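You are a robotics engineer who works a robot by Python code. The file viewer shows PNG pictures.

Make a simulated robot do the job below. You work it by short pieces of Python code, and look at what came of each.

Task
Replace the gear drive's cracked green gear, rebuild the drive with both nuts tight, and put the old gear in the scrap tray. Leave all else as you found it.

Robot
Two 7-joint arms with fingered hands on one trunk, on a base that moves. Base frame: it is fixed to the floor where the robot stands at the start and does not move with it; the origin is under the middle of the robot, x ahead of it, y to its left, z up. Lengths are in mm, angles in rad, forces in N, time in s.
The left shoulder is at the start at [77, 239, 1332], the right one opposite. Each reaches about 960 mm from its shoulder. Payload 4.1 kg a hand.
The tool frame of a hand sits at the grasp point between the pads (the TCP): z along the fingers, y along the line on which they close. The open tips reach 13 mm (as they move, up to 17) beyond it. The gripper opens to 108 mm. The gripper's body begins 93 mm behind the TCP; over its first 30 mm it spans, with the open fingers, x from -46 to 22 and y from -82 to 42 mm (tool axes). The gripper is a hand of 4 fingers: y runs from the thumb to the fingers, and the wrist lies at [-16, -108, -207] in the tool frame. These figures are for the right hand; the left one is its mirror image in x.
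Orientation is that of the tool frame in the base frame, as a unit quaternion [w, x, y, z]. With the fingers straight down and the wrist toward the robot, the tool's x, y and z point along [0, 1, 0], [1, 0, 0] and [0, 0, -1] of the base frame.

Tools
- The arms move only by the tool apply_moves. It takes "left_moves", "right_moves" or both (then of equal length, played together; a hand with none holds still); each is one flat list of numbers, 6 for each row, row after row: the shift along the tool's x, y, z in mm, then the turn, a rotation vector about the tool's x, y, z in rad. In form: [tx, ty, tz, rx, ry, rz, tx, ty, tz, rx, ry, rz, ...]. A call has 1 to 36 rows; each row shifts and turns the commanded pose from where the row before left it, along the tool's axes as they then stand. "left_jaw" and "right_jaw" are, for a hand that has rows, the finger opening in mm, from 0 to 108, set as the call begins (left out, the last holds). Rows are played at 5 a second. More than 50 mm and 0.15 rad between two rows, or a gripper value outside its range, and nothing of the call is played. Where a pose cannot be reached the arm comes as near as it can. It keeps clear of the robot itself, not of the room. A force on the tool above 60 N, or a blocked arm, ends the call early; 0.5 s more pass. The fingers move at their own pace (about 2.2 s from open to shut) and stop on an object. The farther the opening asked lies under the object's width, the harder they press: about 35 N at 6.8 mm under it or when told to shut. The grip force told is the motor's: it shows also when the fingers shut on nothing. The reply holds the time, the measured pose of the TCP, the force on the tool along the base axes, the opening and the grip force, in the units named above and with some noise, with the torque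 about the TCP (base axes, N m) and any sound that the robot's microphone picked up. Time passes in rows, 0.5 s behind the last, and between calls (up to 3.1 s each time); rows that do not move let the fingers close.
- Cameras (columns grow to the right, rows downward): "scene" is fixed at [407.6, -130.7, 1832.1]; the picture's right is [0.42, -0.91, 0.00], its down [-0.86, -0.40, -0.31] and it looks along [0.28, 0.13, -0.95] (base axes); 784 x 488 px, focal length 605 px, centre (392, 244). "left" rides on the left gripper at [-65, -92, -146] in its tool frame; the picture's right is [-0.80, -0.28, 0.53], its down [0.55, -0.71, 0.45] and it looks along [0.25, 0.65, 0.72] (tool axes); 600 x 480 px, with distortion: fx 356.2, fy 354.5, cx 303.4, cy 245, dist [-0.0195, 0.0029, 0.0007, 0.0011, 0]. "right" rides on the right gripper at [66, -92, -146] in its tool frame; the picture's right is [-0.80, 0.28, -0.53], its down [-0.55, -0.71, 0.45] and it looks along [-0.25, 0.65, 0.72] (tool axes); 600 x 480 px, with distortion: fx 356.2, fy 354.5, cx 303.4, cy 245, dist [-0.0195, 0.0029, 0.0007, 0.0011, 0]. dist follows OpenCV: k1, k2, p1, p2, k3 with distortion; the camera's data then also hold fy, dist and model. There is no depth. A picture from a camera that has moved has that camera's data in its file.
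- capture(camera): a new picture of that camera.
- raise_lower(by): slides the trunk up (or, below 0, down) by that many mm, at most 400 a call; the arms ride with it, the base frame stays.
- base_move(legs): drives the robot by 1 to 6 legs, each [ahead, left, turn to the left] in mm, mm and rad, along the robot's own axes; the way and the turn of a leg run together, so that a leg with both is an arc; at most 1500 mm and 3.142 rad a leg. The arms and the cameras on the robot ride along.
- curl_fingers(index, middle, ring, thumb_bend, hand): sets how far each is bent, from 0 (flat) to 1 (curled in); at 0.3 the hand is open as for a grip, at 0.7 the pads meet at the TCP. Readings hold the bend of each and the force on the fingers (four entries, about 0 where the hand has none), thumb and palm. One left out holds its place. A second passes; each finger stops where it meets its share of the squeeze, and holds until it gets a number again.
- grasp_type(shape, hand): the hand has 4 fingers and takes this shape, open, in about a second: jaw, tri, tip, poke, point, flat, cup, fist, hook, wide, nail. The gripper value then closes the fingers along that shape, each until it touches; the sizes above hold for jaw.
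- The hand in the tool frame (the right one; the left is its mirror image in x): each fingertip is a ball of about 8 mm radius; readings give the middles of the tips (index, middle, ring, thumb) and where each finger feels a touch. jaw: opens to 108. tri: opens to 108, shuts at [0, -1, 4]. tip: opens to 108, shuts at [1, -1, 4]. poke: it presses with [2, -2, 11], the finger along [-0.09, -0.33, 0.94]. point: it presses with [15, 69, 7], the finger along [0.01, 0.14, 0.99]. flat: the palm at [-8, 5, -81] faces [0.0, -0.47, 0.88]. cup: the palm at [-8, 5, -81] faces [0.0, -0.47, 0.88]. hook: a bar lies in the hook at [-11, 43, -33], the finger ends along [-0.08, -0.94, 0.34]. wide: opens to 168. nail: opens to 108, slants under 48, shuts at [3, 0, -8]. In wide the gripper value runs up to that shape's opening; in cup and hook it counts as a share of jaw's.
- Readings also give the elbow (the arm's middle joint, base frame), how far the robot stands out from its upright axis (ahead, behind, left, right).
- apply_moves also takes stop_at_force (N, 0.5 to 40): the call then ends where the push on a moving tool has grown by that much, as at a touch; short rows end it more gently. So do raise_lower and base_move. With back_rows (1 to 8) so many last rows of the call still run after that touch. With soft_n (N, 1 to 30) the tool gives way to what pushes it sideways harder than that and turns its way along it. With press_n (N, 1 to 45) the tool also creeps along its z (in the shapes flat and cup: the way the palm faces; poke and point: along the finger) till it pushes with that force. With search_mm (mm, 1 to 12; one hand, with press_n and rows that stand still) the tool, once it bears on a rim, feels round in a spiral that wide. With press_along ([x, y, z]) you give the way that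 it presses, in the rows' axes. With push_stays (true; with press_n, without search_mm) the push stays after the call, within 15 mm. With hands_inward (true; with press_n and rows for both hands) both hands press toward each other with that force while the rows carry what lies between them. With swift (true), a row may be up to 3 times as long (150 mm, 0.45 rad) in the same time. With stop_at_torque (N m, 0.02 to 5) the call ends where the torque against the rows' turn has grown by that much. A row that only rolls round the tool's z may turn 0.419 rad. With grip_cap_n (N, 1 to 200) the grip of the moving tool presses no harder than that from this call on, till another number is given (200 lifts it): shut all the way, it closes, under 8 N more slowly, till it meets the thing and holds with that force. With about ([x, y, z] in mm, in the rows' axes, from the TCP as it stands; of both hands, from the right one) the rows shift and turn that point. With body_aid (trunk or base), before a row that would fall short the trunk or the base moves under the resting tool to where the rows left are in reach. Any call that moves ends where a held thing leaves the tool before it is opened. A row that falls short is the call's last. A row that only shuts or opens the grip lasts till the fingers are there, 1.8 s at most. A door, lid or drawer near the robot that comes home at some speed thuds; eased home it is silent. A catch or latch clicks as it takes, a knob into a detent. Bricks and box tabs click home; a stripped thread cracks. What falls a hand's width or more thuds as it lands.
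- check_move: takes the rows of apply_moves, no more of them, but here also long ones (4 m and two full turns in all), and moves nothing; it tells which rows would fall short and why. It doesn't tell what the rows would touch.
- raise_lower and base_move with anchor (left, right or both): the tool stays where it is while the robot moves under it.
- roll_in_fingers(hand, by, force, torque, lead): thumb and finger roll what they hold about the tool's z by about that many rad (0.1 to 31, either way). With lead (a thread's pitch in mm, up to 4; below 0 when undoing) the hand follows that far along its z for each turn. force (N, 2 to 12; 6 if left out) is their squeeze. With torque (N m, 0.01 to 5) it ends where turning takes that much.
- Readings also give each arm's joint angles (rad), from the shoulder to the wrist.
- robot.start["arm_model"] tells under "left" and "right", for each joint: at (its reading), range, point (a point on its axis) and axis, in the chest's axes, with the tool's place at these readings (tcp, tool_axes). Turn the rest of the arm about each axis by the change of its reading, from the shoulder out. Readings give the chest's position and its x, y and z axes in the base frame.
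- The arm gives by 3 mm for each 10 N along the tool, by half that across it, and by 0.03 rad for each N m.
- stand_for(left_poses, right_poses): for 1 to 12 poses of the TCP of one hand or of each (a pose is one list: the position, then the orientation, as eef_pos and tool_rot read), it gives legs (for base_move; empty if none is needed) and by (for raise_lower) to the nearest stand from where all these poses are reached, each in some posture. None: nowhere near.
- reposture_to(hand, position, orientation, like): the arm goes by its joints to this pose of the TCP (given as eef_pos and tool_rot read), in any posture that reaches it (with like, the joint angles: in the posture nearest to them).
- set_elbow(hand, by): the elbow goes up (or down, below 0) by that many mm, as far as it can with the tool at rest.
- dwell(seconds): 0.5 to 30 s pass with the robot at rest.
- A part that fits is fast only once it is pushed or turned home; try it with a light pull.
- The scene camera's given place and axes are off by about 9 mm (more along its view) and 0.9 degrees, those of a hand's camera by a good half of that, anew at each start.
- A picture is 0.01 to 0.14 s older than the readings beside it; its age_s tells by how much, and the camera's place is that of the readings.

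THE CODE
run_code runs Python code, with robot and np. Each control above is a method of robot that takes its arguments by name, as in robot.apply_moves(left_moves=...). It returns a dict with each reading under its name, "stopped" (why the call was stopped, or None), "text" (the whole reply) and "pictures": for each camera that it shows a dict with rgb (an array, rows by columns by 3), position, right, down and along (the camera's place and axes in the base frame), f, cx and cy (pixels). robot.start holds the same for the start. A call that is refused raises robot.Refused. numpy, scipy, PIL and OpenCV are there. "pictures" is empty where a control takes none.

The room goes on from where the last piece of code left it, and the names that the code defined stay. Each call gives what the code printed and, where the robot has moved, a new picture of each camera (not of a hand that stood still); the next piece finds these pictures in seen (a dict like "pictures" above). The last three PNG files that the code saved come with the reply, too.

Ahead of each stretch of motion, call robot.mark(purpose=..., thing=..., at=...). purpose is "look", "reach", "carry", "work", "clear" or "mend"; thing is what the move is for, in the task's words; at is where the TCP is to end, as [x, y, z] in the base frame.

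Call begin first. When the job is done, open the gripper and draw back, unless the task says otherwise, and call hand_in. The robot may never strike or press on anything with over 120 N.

Request:
begin()

```text
The code runs in /workdir/runs/start0.
time: 0.0
left_eef_pos: [483.2, 50.0, 1021.9]
left_tool_rot: [-0.001, 0.707, 0.707, -0.001]
left_wrist_force: [0.1, -0.6, 0.1]
left_torque: [0.0, 0.01, 0.0]
left_width: 107.8
left_grip_force: 0.0
left_shape: jaw
left_bend: [0.3, 0.3, 0.3, 0.3]
left_finger forces: [0.1, 0.1, 0.0, 0.0, 0.1, 0.1]
left_fingertips: [[-9.4, 61.0, 4.6], [10.3, 62.2, 3.5], [28.3, 62.6, 0.3], [7.9, -60.8, 1.9]]
left_joint angles: [0.347, 0.063, -0.74, 2.26, -0.22, -2.009, 0.73]
left_elbow: [221.8, 231.4, 976.1]
right_eef_pos: [507.5, -355.7, 989.1]
right_tool_rot: [-0.001, 0.708, 0.707, 0.0]
right_wrist_force: [-0.6, -0.5, 0.5]
right_torque: [0.01, -0.01, 0.03]
right_width: 107.8
right_grip_force: 0.1
right_shape: jaw
right_bend: [0.3, 0.3, 0.3, 0.3]
right_finger forces: [0.0, 0.0, 0.0, 0.0, 0.0, 0.0]
right_fingertips: [[9.3, 61.3, 3.6], [-9.8, 62.4, 4.5], [-28.5, 62.3, 0.0], [-6.9, -61.2, 2.1]]
right_joint angles: [0.049, 0.614, -0.11, 2.323, 0.415, -1.588, 0.489]
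right_elbow: [121.1, -456.1, 1018.1]
trunk travel left (down, up): [-838.0, 102.0]
robot x, y, heading: [3.0, -2.1, -0.004]
stands out: [589.0, 289.0, 316.0, 537.0]
chest position: [4.2, -2.8, 1330.6]
chest axes: [[1.0, 0.0, -0.0026], [0.0, 1.0, 0.0013], [0.0026, -0.0013, 1.0]]
at 0 s; pictures: scene, right, left
```

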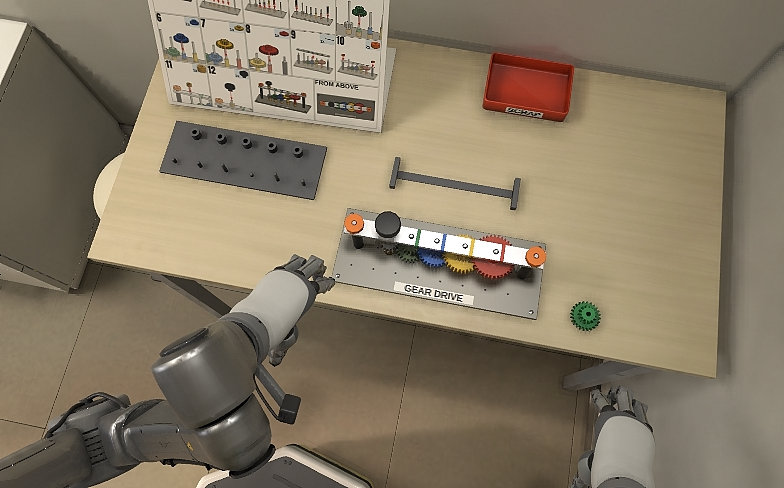

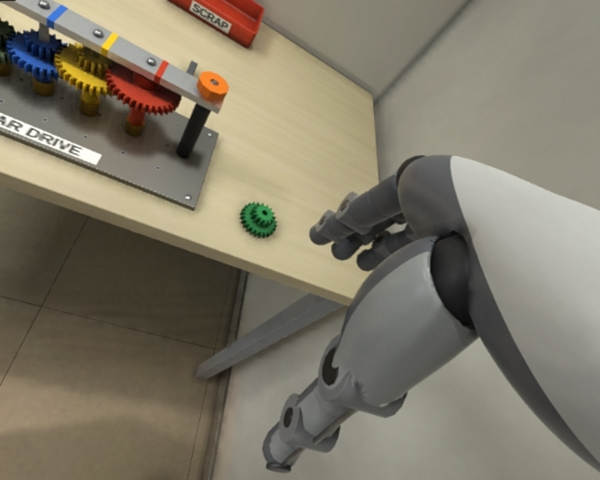

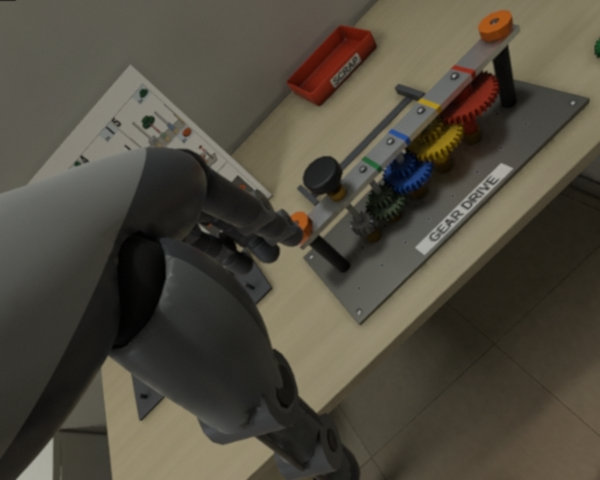

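```python
import numpy as np, cv2, os
from PIL import Image
print(os.getcwd())
P=robot.start["pictures"]
for k,v in P.items():
    print(k,{a:b for a,b in v.items() if a!='rgb'}, v['rgb'].shape)
def crop(img,x0,y0,x1,y1,s,name):
    im=Image.fromarray(img[y0:y1,x0:x1]).resize((int((x1-x0)*s),int((y1-y0)*s)),Image.LANCZOS)
    im.save(name)
sc=P['scene']['rgb']
crop(sc,140,0,410,140,5,'a.png')
crop(sc,320,140,620,340,4,'b.png')
crop(sc,150,110,340,210,6,'c.png')
print(robot.start.keys())
print(robot.start['arm_model'])
```

```text
/workdir/runs/start0
scene {'position': array([ 407.6, -130.7, 1832.1]), 'right': array([ 0.4221, -0.9066,  0.    ]), 'down': array([-0.8629, -0.4018, -0.3065]), 'along': array([ 0.2779,  0.1294, -0.9519]), 'f': 605.0, 'cx': 392.0, 'cy': 244.0, 'age_s': 0.103} (488, 784, 3)
right {'position': array([ 414.5, -289.7, 1134.6]), 'right': array([ 0.284 , -0.799 ,  0.5301]), 'down': array([-0.7051, -0.5486, -0.4491]), 'along': array([ 0.6497, -0.2462, -0.7192]), 'f': 356.2, 'cx': 303.4, 'cy': 245.0, 'fy': 354.5, 'dist': array([-0.0195,  0.0029,  0.0007,  0.0011,  0.    ]), 'model': 'radial', 'age_s': 0.097} (480, 600, 3)
left {'position': array([ 392.7,  -14.5, 1169.5]), 'right': array([-0.2828, -0.7975, -0.533 ]), 'down': array([-0.7076,  0.5485, -0.4454]), 'along': array([ 0.6475,  0.2513, -0.7195]), 'f': 356.2, 'cx': 303.4, 'cy': 245.0, 'fy': 354.5, 'dist': array([-0.0195,  0.0029,  0.0007,  0.0011,  0.    ]), 'model': 'radial', 'age_s': 0.092} (480, 600, 3)
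dict_keys(['stopped', 'text', 'time', 'left_eef_pos', 'left_tool_rot', 'left_wrist_force', 'left_torque', 'left_width', 'left_grip_force', 'left_shape', 'left_bend', 'left_finger forces', 'left_fingertips', 'left_joint angles', 'left_elbow', 'right_eef_pos', 'right_tool_rot', 'right_wrist_force', 'right_torque', 'right_width', 'right_grip_force', 'right_shape', 'right_bend', 'right_finger forces', 'right_fingertips', 'right_joint angles', 'right_elbow', 'trunk travel left (down, up)', 'robot x, y, heading', 'stands out', 'chest position', 'chest axes', 'pictures', 'arm_model'])
{'left': {'at': [0.34767, 0.06266, -0.74072, 2.2609, -0.22061, -2.00922, 0.72972], 'range': [[-1.15192, 2.96706], [-0.40143, 2.56563], [-2.56563, 2.56563], [0.03491, 2.51327], [-2.86234, 2.86234], [-2.00713, 2.00713], [-3.00197, 3.00197]], 'point': [[66.5, 167.3, 0.3], [73.9, 240.6, 1.4], [112.3, 245.6, -106.7], [221.9, 234.0, -353.1], [272.4, 156.5, -293.2], [370.0, 69.8, -99.2], [403.3, 69.8, -143.0]], 'axis': [[0.0008, -0.9557, -0.2943], [0.9393, -0.1003, 0.3282], [-0.3337, -0.0443, 0.9416], [-0.6929, -0.6658, -0.2769], [-0.2804, 0.6026, -0.7472], [-0.5307, -0.746, -0.4024], [-0.6051, 0.0011, 0.7961]], 'slides': [False, False, False, False, False, False, False], 'tcp': [479.1, 53.4, -305.7], 'tool_axes': [[-0.0001, 1.0, -0.0015], [1.0, 0.0001, 0.0042], [0.0042, -0.0015, -1.0]]}, 'right': {'at': [0.04835, 0.61366, -0.10943, 2.32373, 0.41521, -1.58773, 0.48817], 'range': [[-1.15192, 2.96706], [-0.40143, 2.56563], [-2.56563, 2.56563], [0.03491, 2.51327], [-2.86234, 2.86234], [-2.00713, 2.00713], [-3.00197, 3.00197]], 'point': [[66.5, -164.0, 0.7], [67.6, -237.6, 0.8], [73.1, -303.8, -92.9], [117.4, -455.1, -311.9], [213.1, -416.5, -273.2], [393.0, -368.6, -131.8], [426.2, -368.6, -175.6]], 'axis':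 [[-0.0008, -0.955, 0.2967], [-0.9987, -0.0144, -0.0488], [0.0482, -0.5766, -0.8156], [0.0928, -0.8105, 0.5784], [0.6928, 0.4698, 0.5471], [0.3734, -0.8828, 0.2852], [0.6051, -0.0012, -0.7961]], 'slides': [False, False, False, False, False, False, False], 'tcp': [502.1, -352.7, -338.3], 'tool_axes': [[0.0, 1.0, -0.0015], [1.0, 0.0, 0.0042], [0.0042, -0.0015, -1.0]]}}
at 0 s; pictures: a.png, b.png, c.png
```

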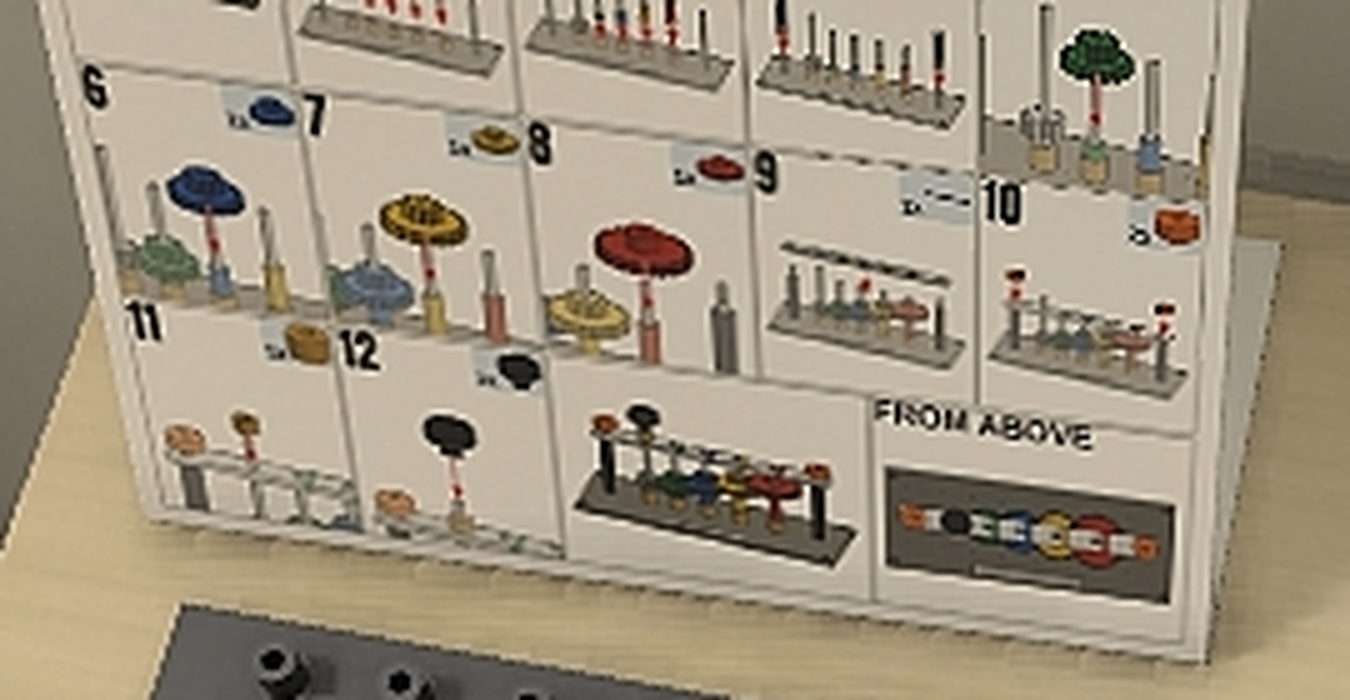

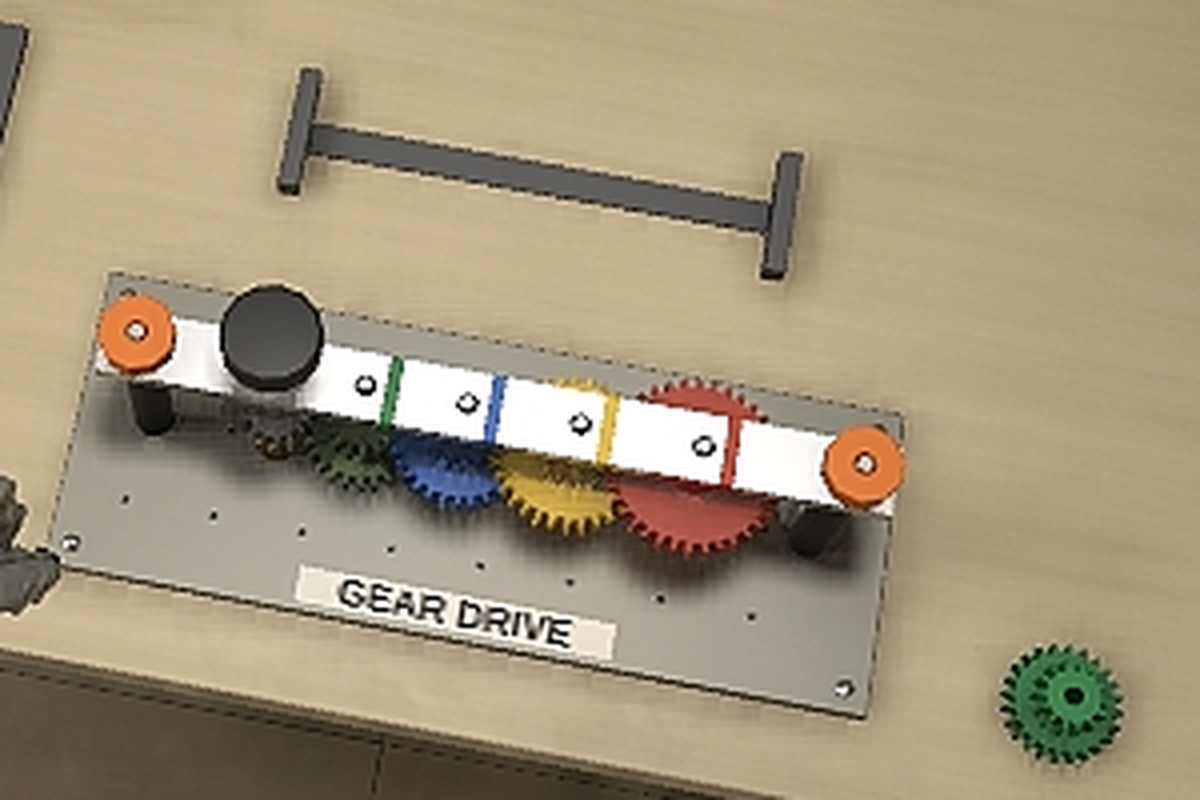

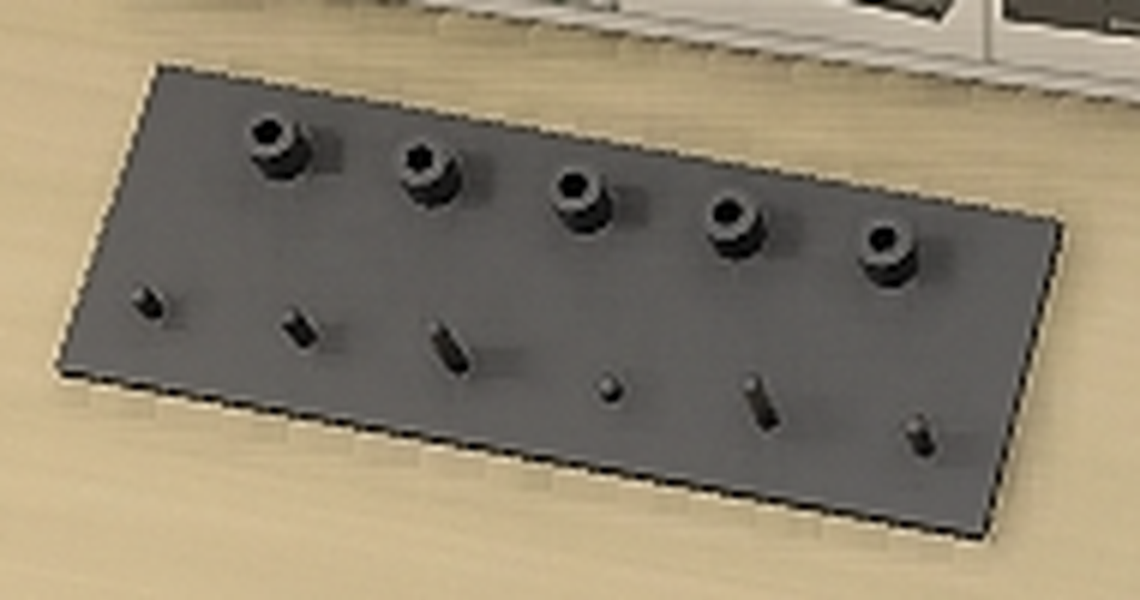

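```python
crop(P['right']['rgb'],0,0,300,250,4,'a.png')
crop(P['left']['rgb'],270,0,600,330,3.6,'b.png')
crop(P['left']['rgb'],20,50,280,230,4,'c.png')
```

```text
at 0 s; pictures: a.png, b.png, c.png
```

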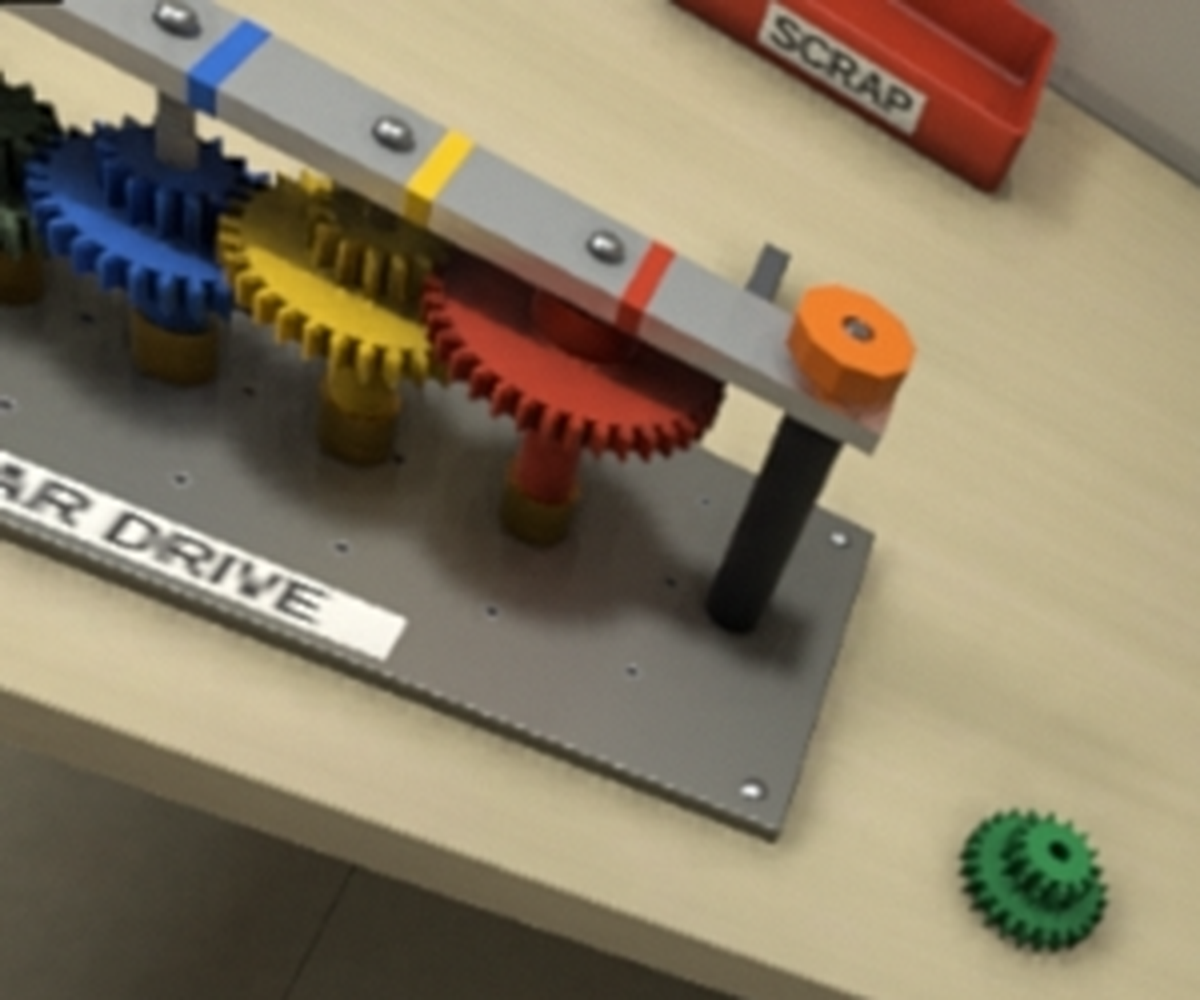

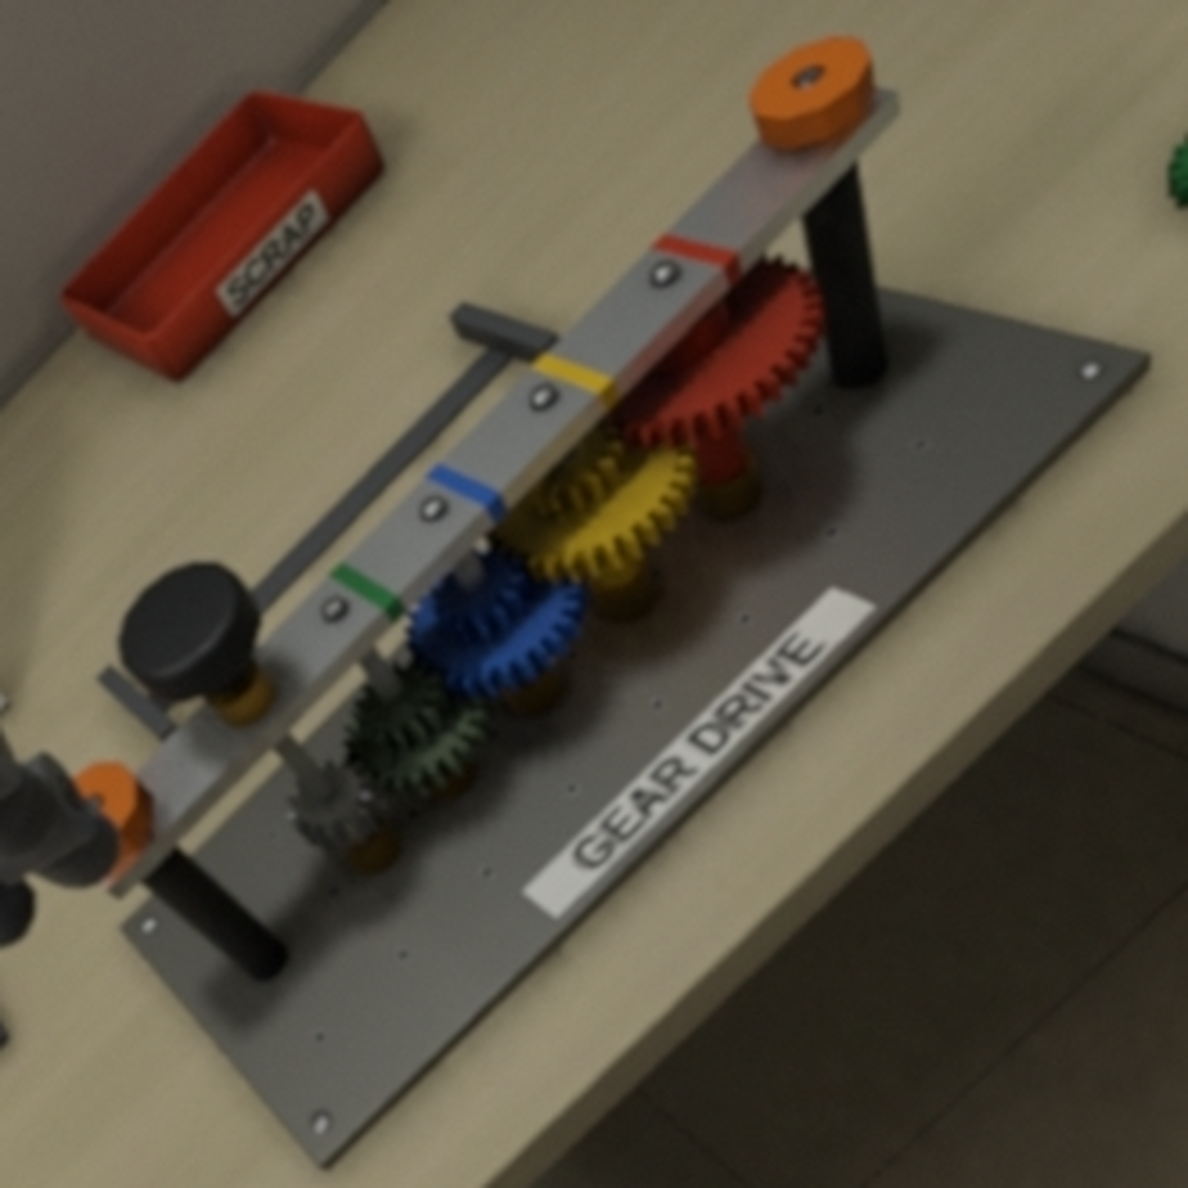

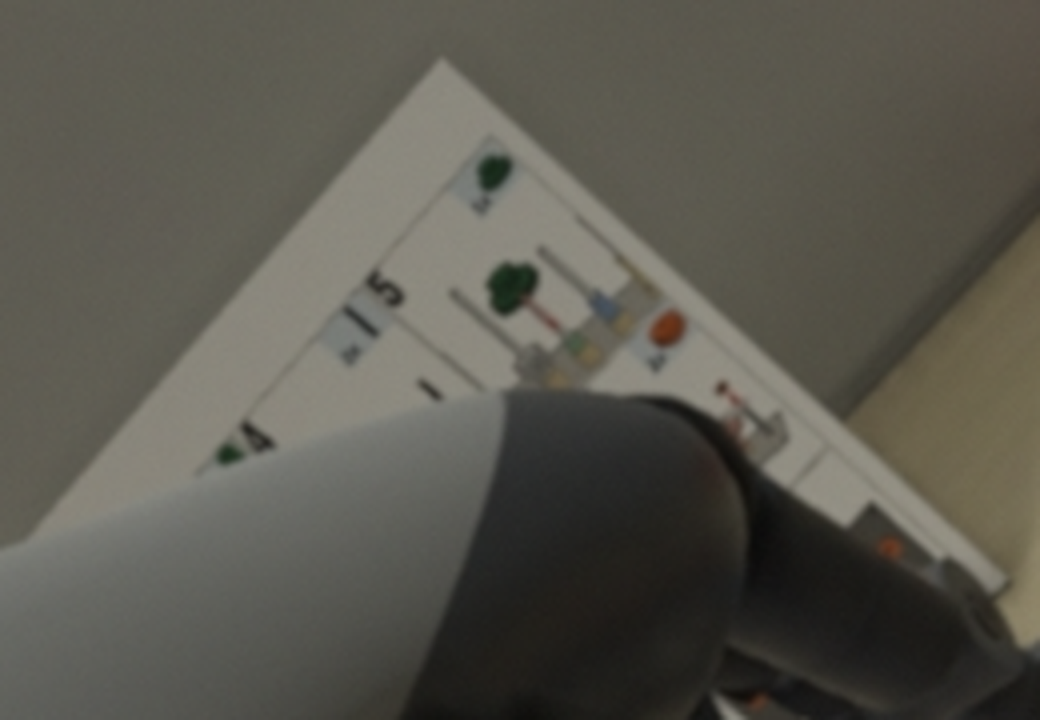

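```python
from scipy.spatial.transform import Rotation as Rot
from scipy.optimize import least_squares
np.set_printoptions(precision=2,suppress=True,linewidth=160)
def camR(c):
    R=np.array([c['right'],c['down'],c['along']],float).T
    U,_,Vt=np.linalg.svd(R); return U@Vt
def proj(c,X):
    X=np.atleast_2d(np.array(X,float)); q=(X-c['position'])@camR(c)
    x=q[:,0]/q[:,2]; y=q[:,1]/q[:,2]
    if 'dist' in c:
        k1,k2,p1,p2,k3=c['dist']; r2=x*x+y*y; k=1+k1*r2+k2*r2*r2+k3*r2**3
        x,y=x*k+2*p1*x*y+p2*(r2+2*x*x), y*k+p1*(r2+2*y*y)+2*p2*x*y
    return np.c_[c['f']*x+c['cx'],c.get('fy',c['f'])*y+c['cy']]
def ray(c,uv):
    x=(uv[0]-c['cx'])/c['f']; y=(uv[1]-c['cy'])/c.get('fy',c['f'])
    if 'dist' in c:
        k1,k2,p1,p2,k3=c['dist']; x0,y0=x,y
        for _ in range(10):
            r2=x*x+y*y; k=1+k1*r2+k2*r2*r2+k3*r2**3
            x,y=(x0-2*p1*x*y-p2*(r2+2*x*x))/k,(y0-p1*(r2+2*y*y)-2*p2*x*y)/k
    d=camR(c)@np.array([x,y,1.]); return d/np.linalg.norm(d)
def onz(c,uv,z):
    d=ray(c,uv); return c['position']+d*(z-c['position'][2])/d[2]
def tri(obs):
    A=np.zeros((3,3));b=np.zeros(3)
    for c,uv in obs:
        d=ray(c,uv);M=np.eye(3)-np.outer(d,d);A+=M;b+=M@c['position']
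    X=np.linalg.solve(A,b)
    return X,[ (proj(c,X)[0]-uv).round(1) for c,uv in obs]
S0,R0,L0=P['scene'],P['right'],P['left']
s=lambda x,y:(320+x/4,140+y/4)
r=lambda x,y:(x/4,y/4)
l=lambda x,y:(270+x/3.6,y/3.6)
pts={'nutR':[(S0,s(864,463)),(R0,r(857,327)),(L0,l(808,76))],
'red':[(S0,s(704,446)),(R0,r(604,243)),(L0,l(664,272))],
'yel':[(S0,s(581,423)),(R0,r(392,130)),(L0,l(542,396))],
'blu':[(S0,s(468,403)),(R0,r(176,16)),(L0,l(433,508))],
'grn':[(S0,s(366,385)),(L0,l(334,608))],
'nutL':[(S0,s(136,331)),(L0,l(97,803))],
'knob':[(S0,s(272,333)),(L0,l(186,620))],
'scFR':[(S0,s(844,688)),(R0,r(752,790)),(L0,l(1090,370))],
'scFL':[(S0,s(71,543)),(L0,l(321,1123))],
'scBL':[(S0,s(128,294)),(L0,l(149,925))],
'cFR':[(S0,s(866,714)),(R0,r(777,829)),(L0,l(1149,354))],
'cBR':[(S0,s(904,412)),(R0,r(873,535))],
'cBL':[(S0,s(112,273)),(L0,l(122,929))],
'new':[(S0,s(1073,695)),(R0,r(1059,850))],
}
for k,v in pts.items(): print(k,*tri(v), '| hands only', tri(v[1:])[0] if len(v)==3 else '')
```

```text
nutR [ 757.77 -217.45  892.68] [array([-4.2,  1. ]), array([6.7, 2.5]), array([-2.1, -0.4])] | hands only [ 745.86 -213.02  899.13]
red [ 742.06 -155.91  877.22] [array([-4.6,  1.1]), array([7.3, 2.8]), array([-1.2, -1.3])] | hands only [ 731.85 -152.65  882.93]
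yel [ 729.98 -105.59  875.9 ] [array([-4.9,  1.2]), array([7.9, 3.1]), array([-0.5, -1.9])] | hands only [ 721.21 -102.92  880.62]
blu [718.28 -59.3  874.89] [array([-5.1,  1.2]), array([8.5, 3.4]), array([ 0.1, -2.4])] | hands only [710.78 -56.93 878.68]
grn [718.85 -18.49 859.42] [array([-2. , -1.4]), array([ 3.2, -1.4])] | hands only 
nutL [693.26  79.24 875.16] [array([-3.5, -1.1]), array([ 4.1, -2.9])] | hands only 
knob [708.63  20.88 902.85] [array([-2.3, -1.2]), array([ 3.3, -1.8])] | hands only 
scFR [ 700.64 -258.55  771.58] [array([-4.1,  1.6]), array([5.5, 2.6]), array([-3.9, -1.7])] | hands only [ 688.52 -252.78  782.9 ]
scFL [629.44  93.69 723.76] [array([-3.7, -1. ]), array([ 4.2, -3.1])] | hands only 
scBL [748.37 121.89 740.37] [array([-4.2, -1.1]), array([ 4.1, -3.1])] | hands only 
cFR [ 693.26 -271.71  771.75] [array([-4.1,  1.9]), array([5.7, 2.7]), array([-4.8, -1.7])] | hands only [ 680.26 -265.35  784.16]
cBR [ 836.05 -235.46  769.27] [array([-4.6,  0. ]), array([5.7, 1.3])] | hands only 
cBL [753.9  133.54 742.33] [array([-4.4, -1. ]), array([ 4.1, -3.3])] | hands only 
new [ 740.59 -347.81  785.93] [array([-3.7, -1. ]), array([4.5, 1.7])] | hands only
at 0 s; pictures: none, as the robot has not moved
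```

```python
def avgcap(cam,n=6):
    cs=[]
    for i in range(n):
        o=robot.capture(camera=cam); cs.append(o['pictures'][cam])
    c=dict(cs[0]); c['rgb']=np.mean([x['rgb'].astype(float) for x in cs],0).round().astype(np.uint8)
    c['position']=np.mean([x['position'] for x in cs],0)
    for k in('right','down','along'): c[k]=np.mean([x[k] for x in cs],0)
    return c,cs,o
S0,cs,o=avgcap('scene'); print(o['text']); print(o.keys())
R0,cs,o=avgcap('right'); print(np.array([x['position'] for x in cs])); print(np.array([x['along'] for x in cs])*1000); print(o['text'])
L0,cs,o=avgcap('left'); print(np.array([x['position'] for x in cs]))
for k,uv,z in [('tray',(528,90),780),('rest L',(395,173),785),('rest R',(515.5,194),785),('board FL',(160,171.5),780),('board FR',(314.5,199.5),780),('board BR',(327,147),780),('board BL',(176.5,121),780),('tabFL',(89,260),775),('tabFR',(716,377),775),('tabBR',(726,91),775),('sheet R',(382,132),775),('sheet L',(170,105),775)]:
    print(k,onz(S0,uv,z))
crop(S0['rgb'],250,230,370,370,7,'a.png')
crop(S0['rgb'],560,360,680,470,7,'b.png')
crop(S0['rgb'],330,195,560,325,6,'c.png')
```

```text
taken
dict_keys(['stopped', 'text', 'taken', 'pictures'])
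[[ 414.5 -289.7 1134.6]
 [ 414.5 -289.7 1134.6]
 [ 414.5 -289.7 1134.6]
 [ 414.5 -289.7 1134.6]
 [ 414.5 -289.7 1134.6]
 [ 414.5 -289.7 1134.6]]
[[ 649.7 -246.2 -719.2]
 [ 649.7 -246.2 -719.2]
 [ 649.7 -246.2 -719.2]
 [ 649.7 -246.2 -719.2]
 [ 649.7 -246.2 -719.2]
 [ 649.7 -246.2 -719.2]]
taken
[[ 392.7  -14.5 1169.5]
 [ 392.7  -14.5 1169.5]
 [ 392.7  -14.5 1169.5]
 [ 392.7  -14.5 1169.5]
 [ 392.7  -14.5 1169.5]
 [ 392.7  -14.5 1169.5]]
tray [1120.86  -97.15  780.  ]
rest L [843.45  65.98 785.  ]
rest R [ 899.61 -156.09  785.  ]
board FL [659.86 473.07 780.  ]
board FR [732.83 180.7  780.  ]
board BR [839.85 208.68 780.  ]
board BL [765.92 500.85 780.  ]
tabFL [455.67 500.03 775.  ]
tabFR [ 733.5  -591.64  775.  ]
tabBR [1289.13 -456.51  775.  ]
sheet R [916.17 127.63 775.  ]
sheet L [792.86 534.12 775.  ]
at 0 s; pictures: a.png, b.png, c.png
```

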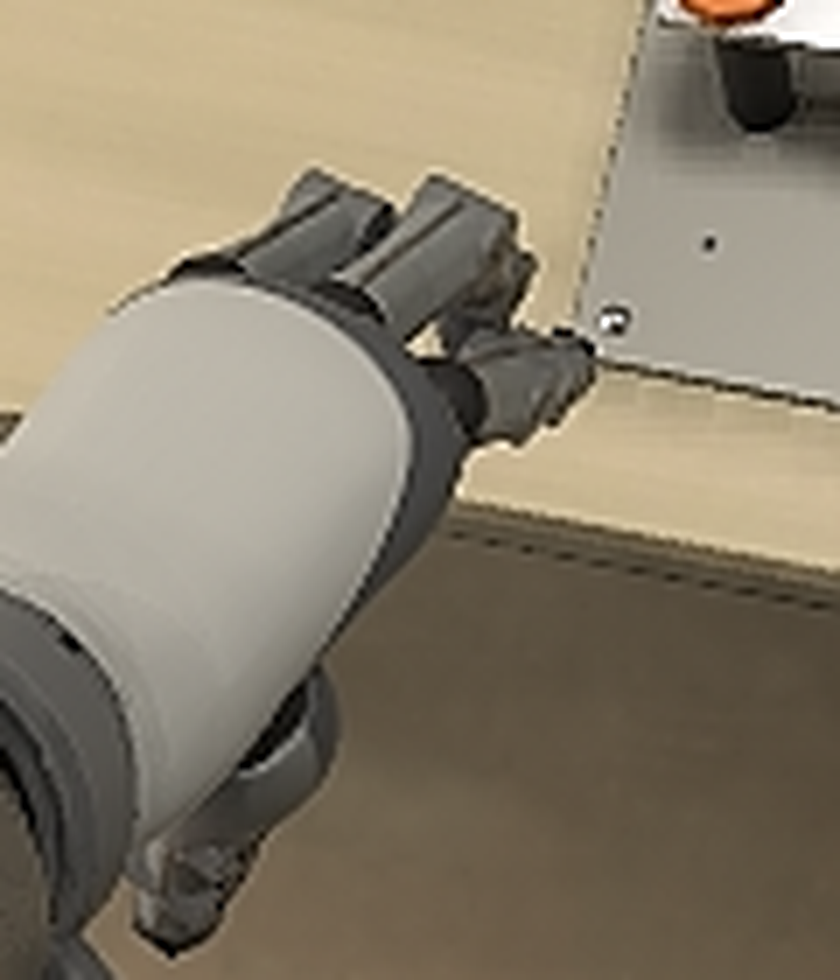

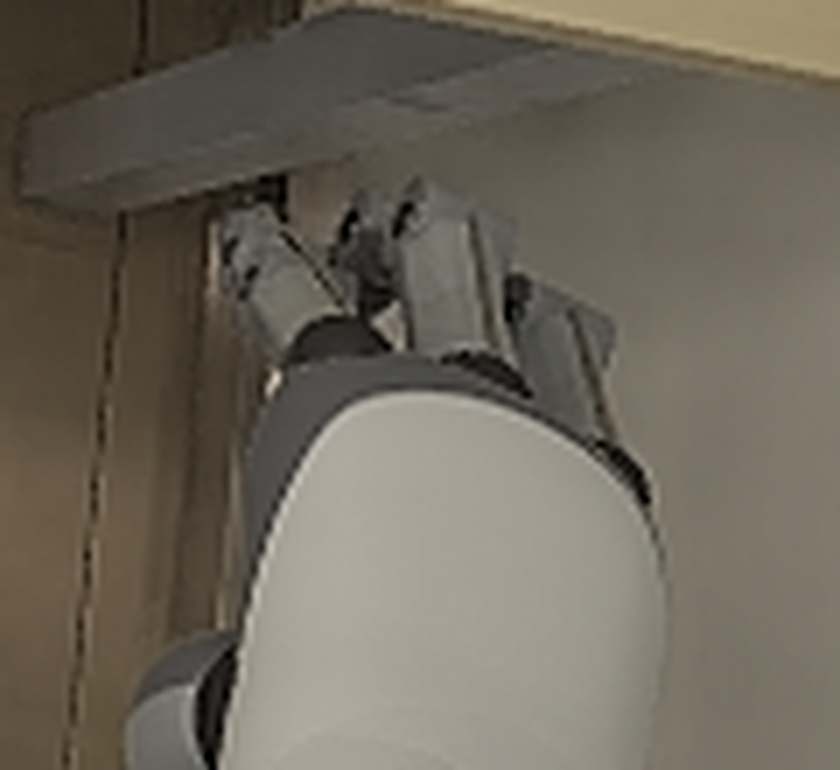

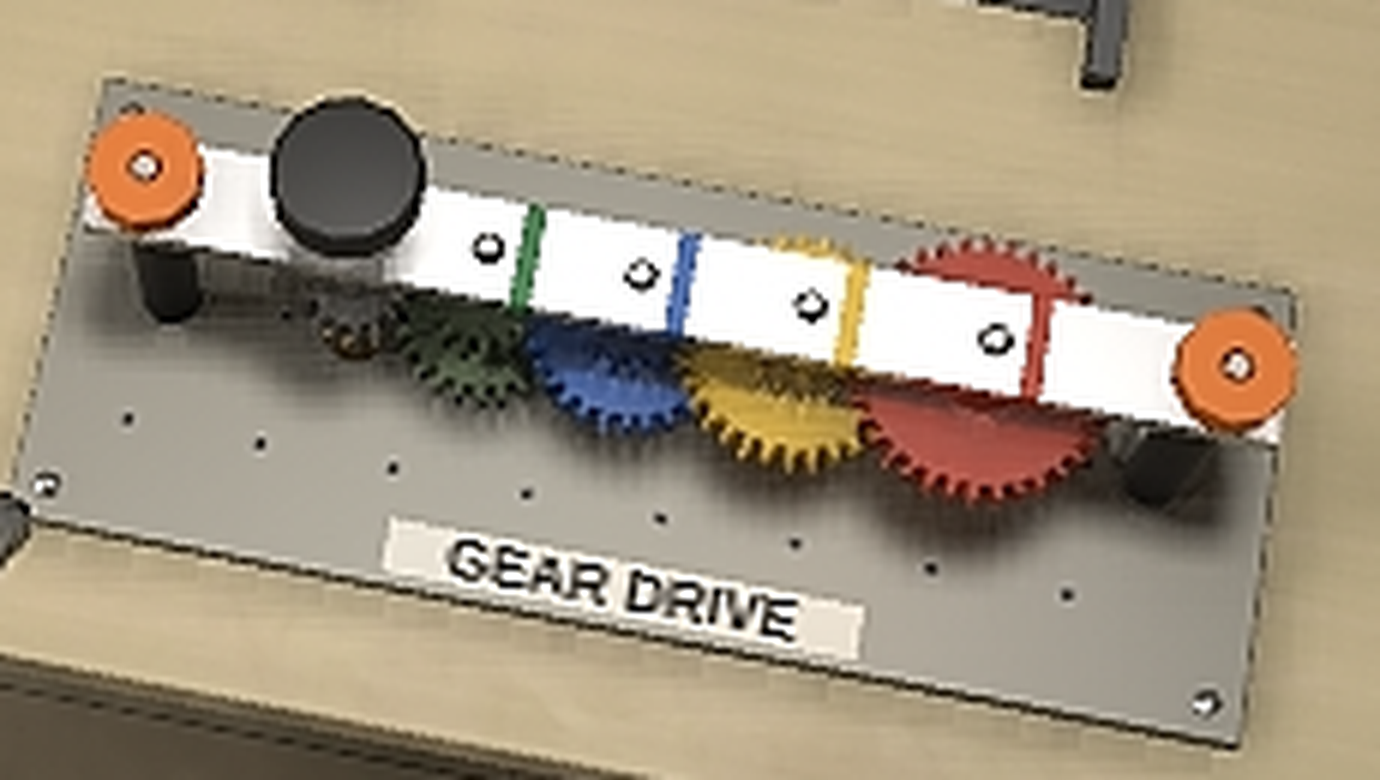

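```python
import copy,pickle
CAM={'scene':np.zeros(6),'left':np.zeros(6),'right':np.zeros(6)}
def corr(c,name,d=None):
    d=CAM[name] if d is None else d
    R=camR(c); c2=dict(c); c2['position']=np.array(c['position'])+R@d[:3]
    R2=R@Rot.from_rotvec(d[3:]).as_matrix(); c2['right'],c2['down'],c2['along']=R2.T
    return c2
VIEWS={'S0':('scene',S0),'R0':('right',R0),'L0':('left',L0)}
OBS=[]  # view, point, uv, sigma
def add(view,o,s,d,sig=0.5):
    for k,(x,y) in d.items():
        OBS[:]=[q for q in OBS if not(q[0]==view and q[1]==k)]
        OBS.append((view,k,np.array([o[0]+x/s,o[1]+y/s]),sig))
add('S0',(330,195),6,dict(h1=(128,418),h2=(260,443),h3=(393,468),h4=(527,493),h5=(661,518),h6=(796,543),h7=(931,568),h8=(1067,594),
  scFL=(46,484),scFR=(1206,704),scBL=(133,110),lTL=(391,518),lTR=(864,606),lBR=(857,659),lBL=(383,569),
  grn=(488,247),blu=(641,274),yel=(811,304),red=(996,339),nutR=(1237,366),nutL=(145,166),cBL=(106,78),cBR=(1296,290),cFR=(1239,744)))
add('R0',(0,0),4,dict(h8=(632,671),h7=(492,611),h6=(341,547),h5=(180,479),h4=(5,403),scFR=(752,790),lTR=(407,619),lBR=(388,660),
  nutR=(857,327),red=(604,243),yel=(392,130),blu=(176,16),cFR=(777,829),cBR=(873,535),new=(1059,850)))
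add('L0',(270,0),3.6,dict(h1=(320,1037),h2=(403,954),h3=(487,872),h4=(572,789),h5=(657,704),h6=(744,619),h7=(831,532),h8=(920,444),
  scFL=(321,1123),scBL=(149,925),scFR=(1090,370),lTL=(523,891),lBL=(556,918),lTR=(835,587),lBR=(876,607),
  nutR=(808,76),red=(664,272),yel=(542,396),blu=(433,508),grn=(334,608),nutL=(97,803),cFR=(1149,354),cBL=(122,929)))
add('S0',(320,140),4,dict(new=(1073,695)))
add('S0',(320,140),4,dict(knob=(272,333)),1.0); add('L0',(270,0),3.6,dict(knob=(186,620)),1.0)
PLANES=[['h%d'%i for i in range(1,9)]+['lTL','lTR','lBL','lBR','cBL','cBR','cFR'],['scFL','scFR','scBL'],['grn','blu','yel','red'],['nutL','nutR']]
PT={}
FIX=[]  # view, known point(base), uv, sigma
def BA(verbose=True):
    names=sorted({q[1] for q in OBS if sum(p[1]==q[1] for p in OBS)>1})
    for n in names:
        if n not in PT: PT[n]=tri([(corr(VIEWS[v][1],VIEWS[v][0]),uv) for v,k,uv,s in OBS if k==n])[0]
    cn=['scene','left','right']; vs=[v for v in VIEWS if VIEWS[v][0]!='scene']
    x0=np.r_[np.concatenate([CAM[c] for c in cn]),np.zeros(6*len(vs)),np.concatenate([PT[n] for n in names])]
    idx={n:i for i,n in enumerate(names)}
    byv={v:[q for q in OBS if q[0]==v and q[1] in idx] for v in VIEWS}
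    def f(x,rep=False):
        D={c:x[6*i:6*i+6] for i,c in enumerate(cn)}; E={v:x[18+6*i:24+6*i] for i,v in enumerate(vs)}
        X=x[18+6*len(vs):].reshape(-1,3); res=[]
        for v,(nm,c) in VIEWS.items():
            cc=corr(c,nm,D[nm]+E.get(v,0)); q=byv[v]
            if q:
                e=proj(cc,X[[idx[a[1]] for a in q]])-np.array([a[2] for a in q]); res.append((e/np.array([a[3] for a in q])[:,None]).ravel())
                if rep: print(v,'rms %.2f'%np.sqrt((e**2).mean()),[(a[1],b.round(1).tolist()) for a,b in zip(q,e) if abs(b).max()>1.3])
            for vv,Xk,uv,s in FIX:
                if vv==v:
                    e=proj(corr(c,nm,D[nm]),Xk)[0]-uv; res.append(e/s)
                    if rep: print('  fix',v,e)
        for c in cn:
            k=1 if c=='scene' else .6
            res.append(D[c]/(k*np.array([5,5,8,.009,.009,.009])))
        for v in vs: res.append(E[v]/np.array([.25,.25,.25,.001,.001,.001]))
        for pl in PLANES:
            z=np.array([X[idx[n],2] for n in pl if n in idx])
            if len(z)>1: res.append((z-z.mean())/0.2)
        return np.concatenate(res)
    sol=least_squares(f,x0,x_scale='jac',loss='soft_l1',f_scale=2.5); x=sol.x
    for i,c in enumerate(cn): CAM[c]=x[6*i:6*i+6]
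    X=x[18+6*len(vs):].reshape(-1,3)
    C=np.linalg.pinv(sol.jac.T@sol.jac); sd=np.sqrt(np.diag(C))
    for n in names: PT[n]=X[idx[n]]
    if verbose:
        f(x,True)
        for i,c in enumerate(cn): print(c,CAM[c][:3],np.degrees(CAM[c][3:]),'sd',sd[6*i:6*i+3],np.degrees(sd[6*i+3:6*i+6]))
    return {n:sd[18+6*len(vs):].reshape(-1,3)[idx[n]] for n in names}
sd=BA()
for n in PT: print(n,PT[n],sd[n])
def TR(o,h): 
    q=o[h+'_tool_rot']; return np.array(o[h+'_eef_pos'],float),Rot.from_quat([q[1],q[2],q[3],q[0]]).as_matrix()
def draw(c,name,pts,box,s,fn,rad=None):
    x0,y0,x1,y1=box
    im=np.array(Image.fromarray(c['rgb'][y0:y1,x0:x1]).resize((int((x1-x0)*s),int((y1-y0)*s)),Image.LANCZOS))
    cc=corr(c,name)
    for X in pts:
        u=(proj(cc,X)[0]-[x0,y0])*s; cv2.drawMarker(im,tuple(int(round(a)) for a in u),(255,0,255),cv2.MARKER_CROSS,10,1)
        if rad: cv2.circle(im,tuple(int(round(a)) for a in u),int(rad*cc['f']/((X-cc['position'])@cc['along'])*s),(0,255,255),1)
    Image.fromarray(im).save(fn)
def tips(o,h):
    p,R=TR(o,h); return p+np.array(o[h+'_fingertips'])@R.T
st=robot.start
draw(R0,'right',tips(st,'right'),(240,170,460,480),3.5,'a.png',8)
draw(L0,'left',tips(st,'left'),(170,170,390,480),3.5,'b.png',8)
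draw(S0,'scene',np.r_[tips(st,'left'),tips(st,'right')],(250,230,680,470),3,'c.png',8)
```

```text
S0 rms 0.20 []
R0 rms 0.17 []
L0 rms 0.19 []
scene [-0.89 -0.01 -0.7 ] [-0.38 -0.88 -0.59] sd [3.69 4.07 6.58] [0.26 0.22 0.25]
left [ 0.31 -0.95  6.85] [ 0.19 -0.26  0.1 ] sd [2.37 2.48 3.94] [0.25 0.24 0.2 ]
right [ 0.23  0.82 -6.29] [ 0.07 -0.09  0.26] sd [2.43 2.55 4.03] [0.26 0.24 0.22]
blu [708.29 -54.34 883.44] [5.18 2.7  5.42]
cBL [726.95 129.83 779.82] [5.78 4.27 6.53]
cBR [ 821.64 -227.26  779.82] [6.68 3.02 6.53]
cFR [ 685.14 -262.82  779.84] [5.23 2.96 6.53]
grn [697.53 -12.86 883.48] [5.1  2.89 5.41]
h1 [633.16  74.73 779.84] [4.8  3.63 6.53]
h2 [643.75  35.14 779.85] [4.87 3.31 6.53]
h3 [653.92  -4.21 779.85] [4.95 3.04 6.53]
h4 [664.07 -43.35 779.87] [5.   2.84 6.53]
h5 [674.46 -82.81 779.84] [5.09 2.68 6.53]
h6 [ 684.75 -122.05  779.85] [5.18 2.6  6.53]
h7 [ 695.32 -161.44  779.84] [5.29 2.61 6.53]
h8 [ 705.59 -200.97  779.85] [5.4  2.71 6.53]
knob [688.85  23.8  922.45] [5.41 3.18 5.6 ]
lBL [624.33 -14.59 779.84] [4.67 2.94 6.53]
lBR [ 660.49 -152.88  779.81] [4.95 2.56 6.53]
lTL [639.7  -10.52 779.85] [4.81 2.98 6.53]
lTR [ 675.66 -148.5   779.87] [5.1  2.58 6.53]
new [ 728.2  -338.32  796.77] [5.87 3.52 6.69]
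nutL [673.29  78.69 898.15] [4.92 3.54 5.28]
nutR [ 749.18 -209.82  898.16] [5.57 2.65 5.28]
red [ 733.3  -148.96  883.52] [5.42 2.54 5.41]
scBL [721.31 118.22 779.05] [5.75 4.18 6.64]
scFL [604.55  87.77 779.07] [4.59 3.74 6.64]
scFR [ 692.94 -249.95  779.08] [5.33 2.89 6.63]
yel [720.48 -99.51 883.47] [5.29 2.57 5.41]
at 0 s; pictures: a.png, b.png, c.png
```

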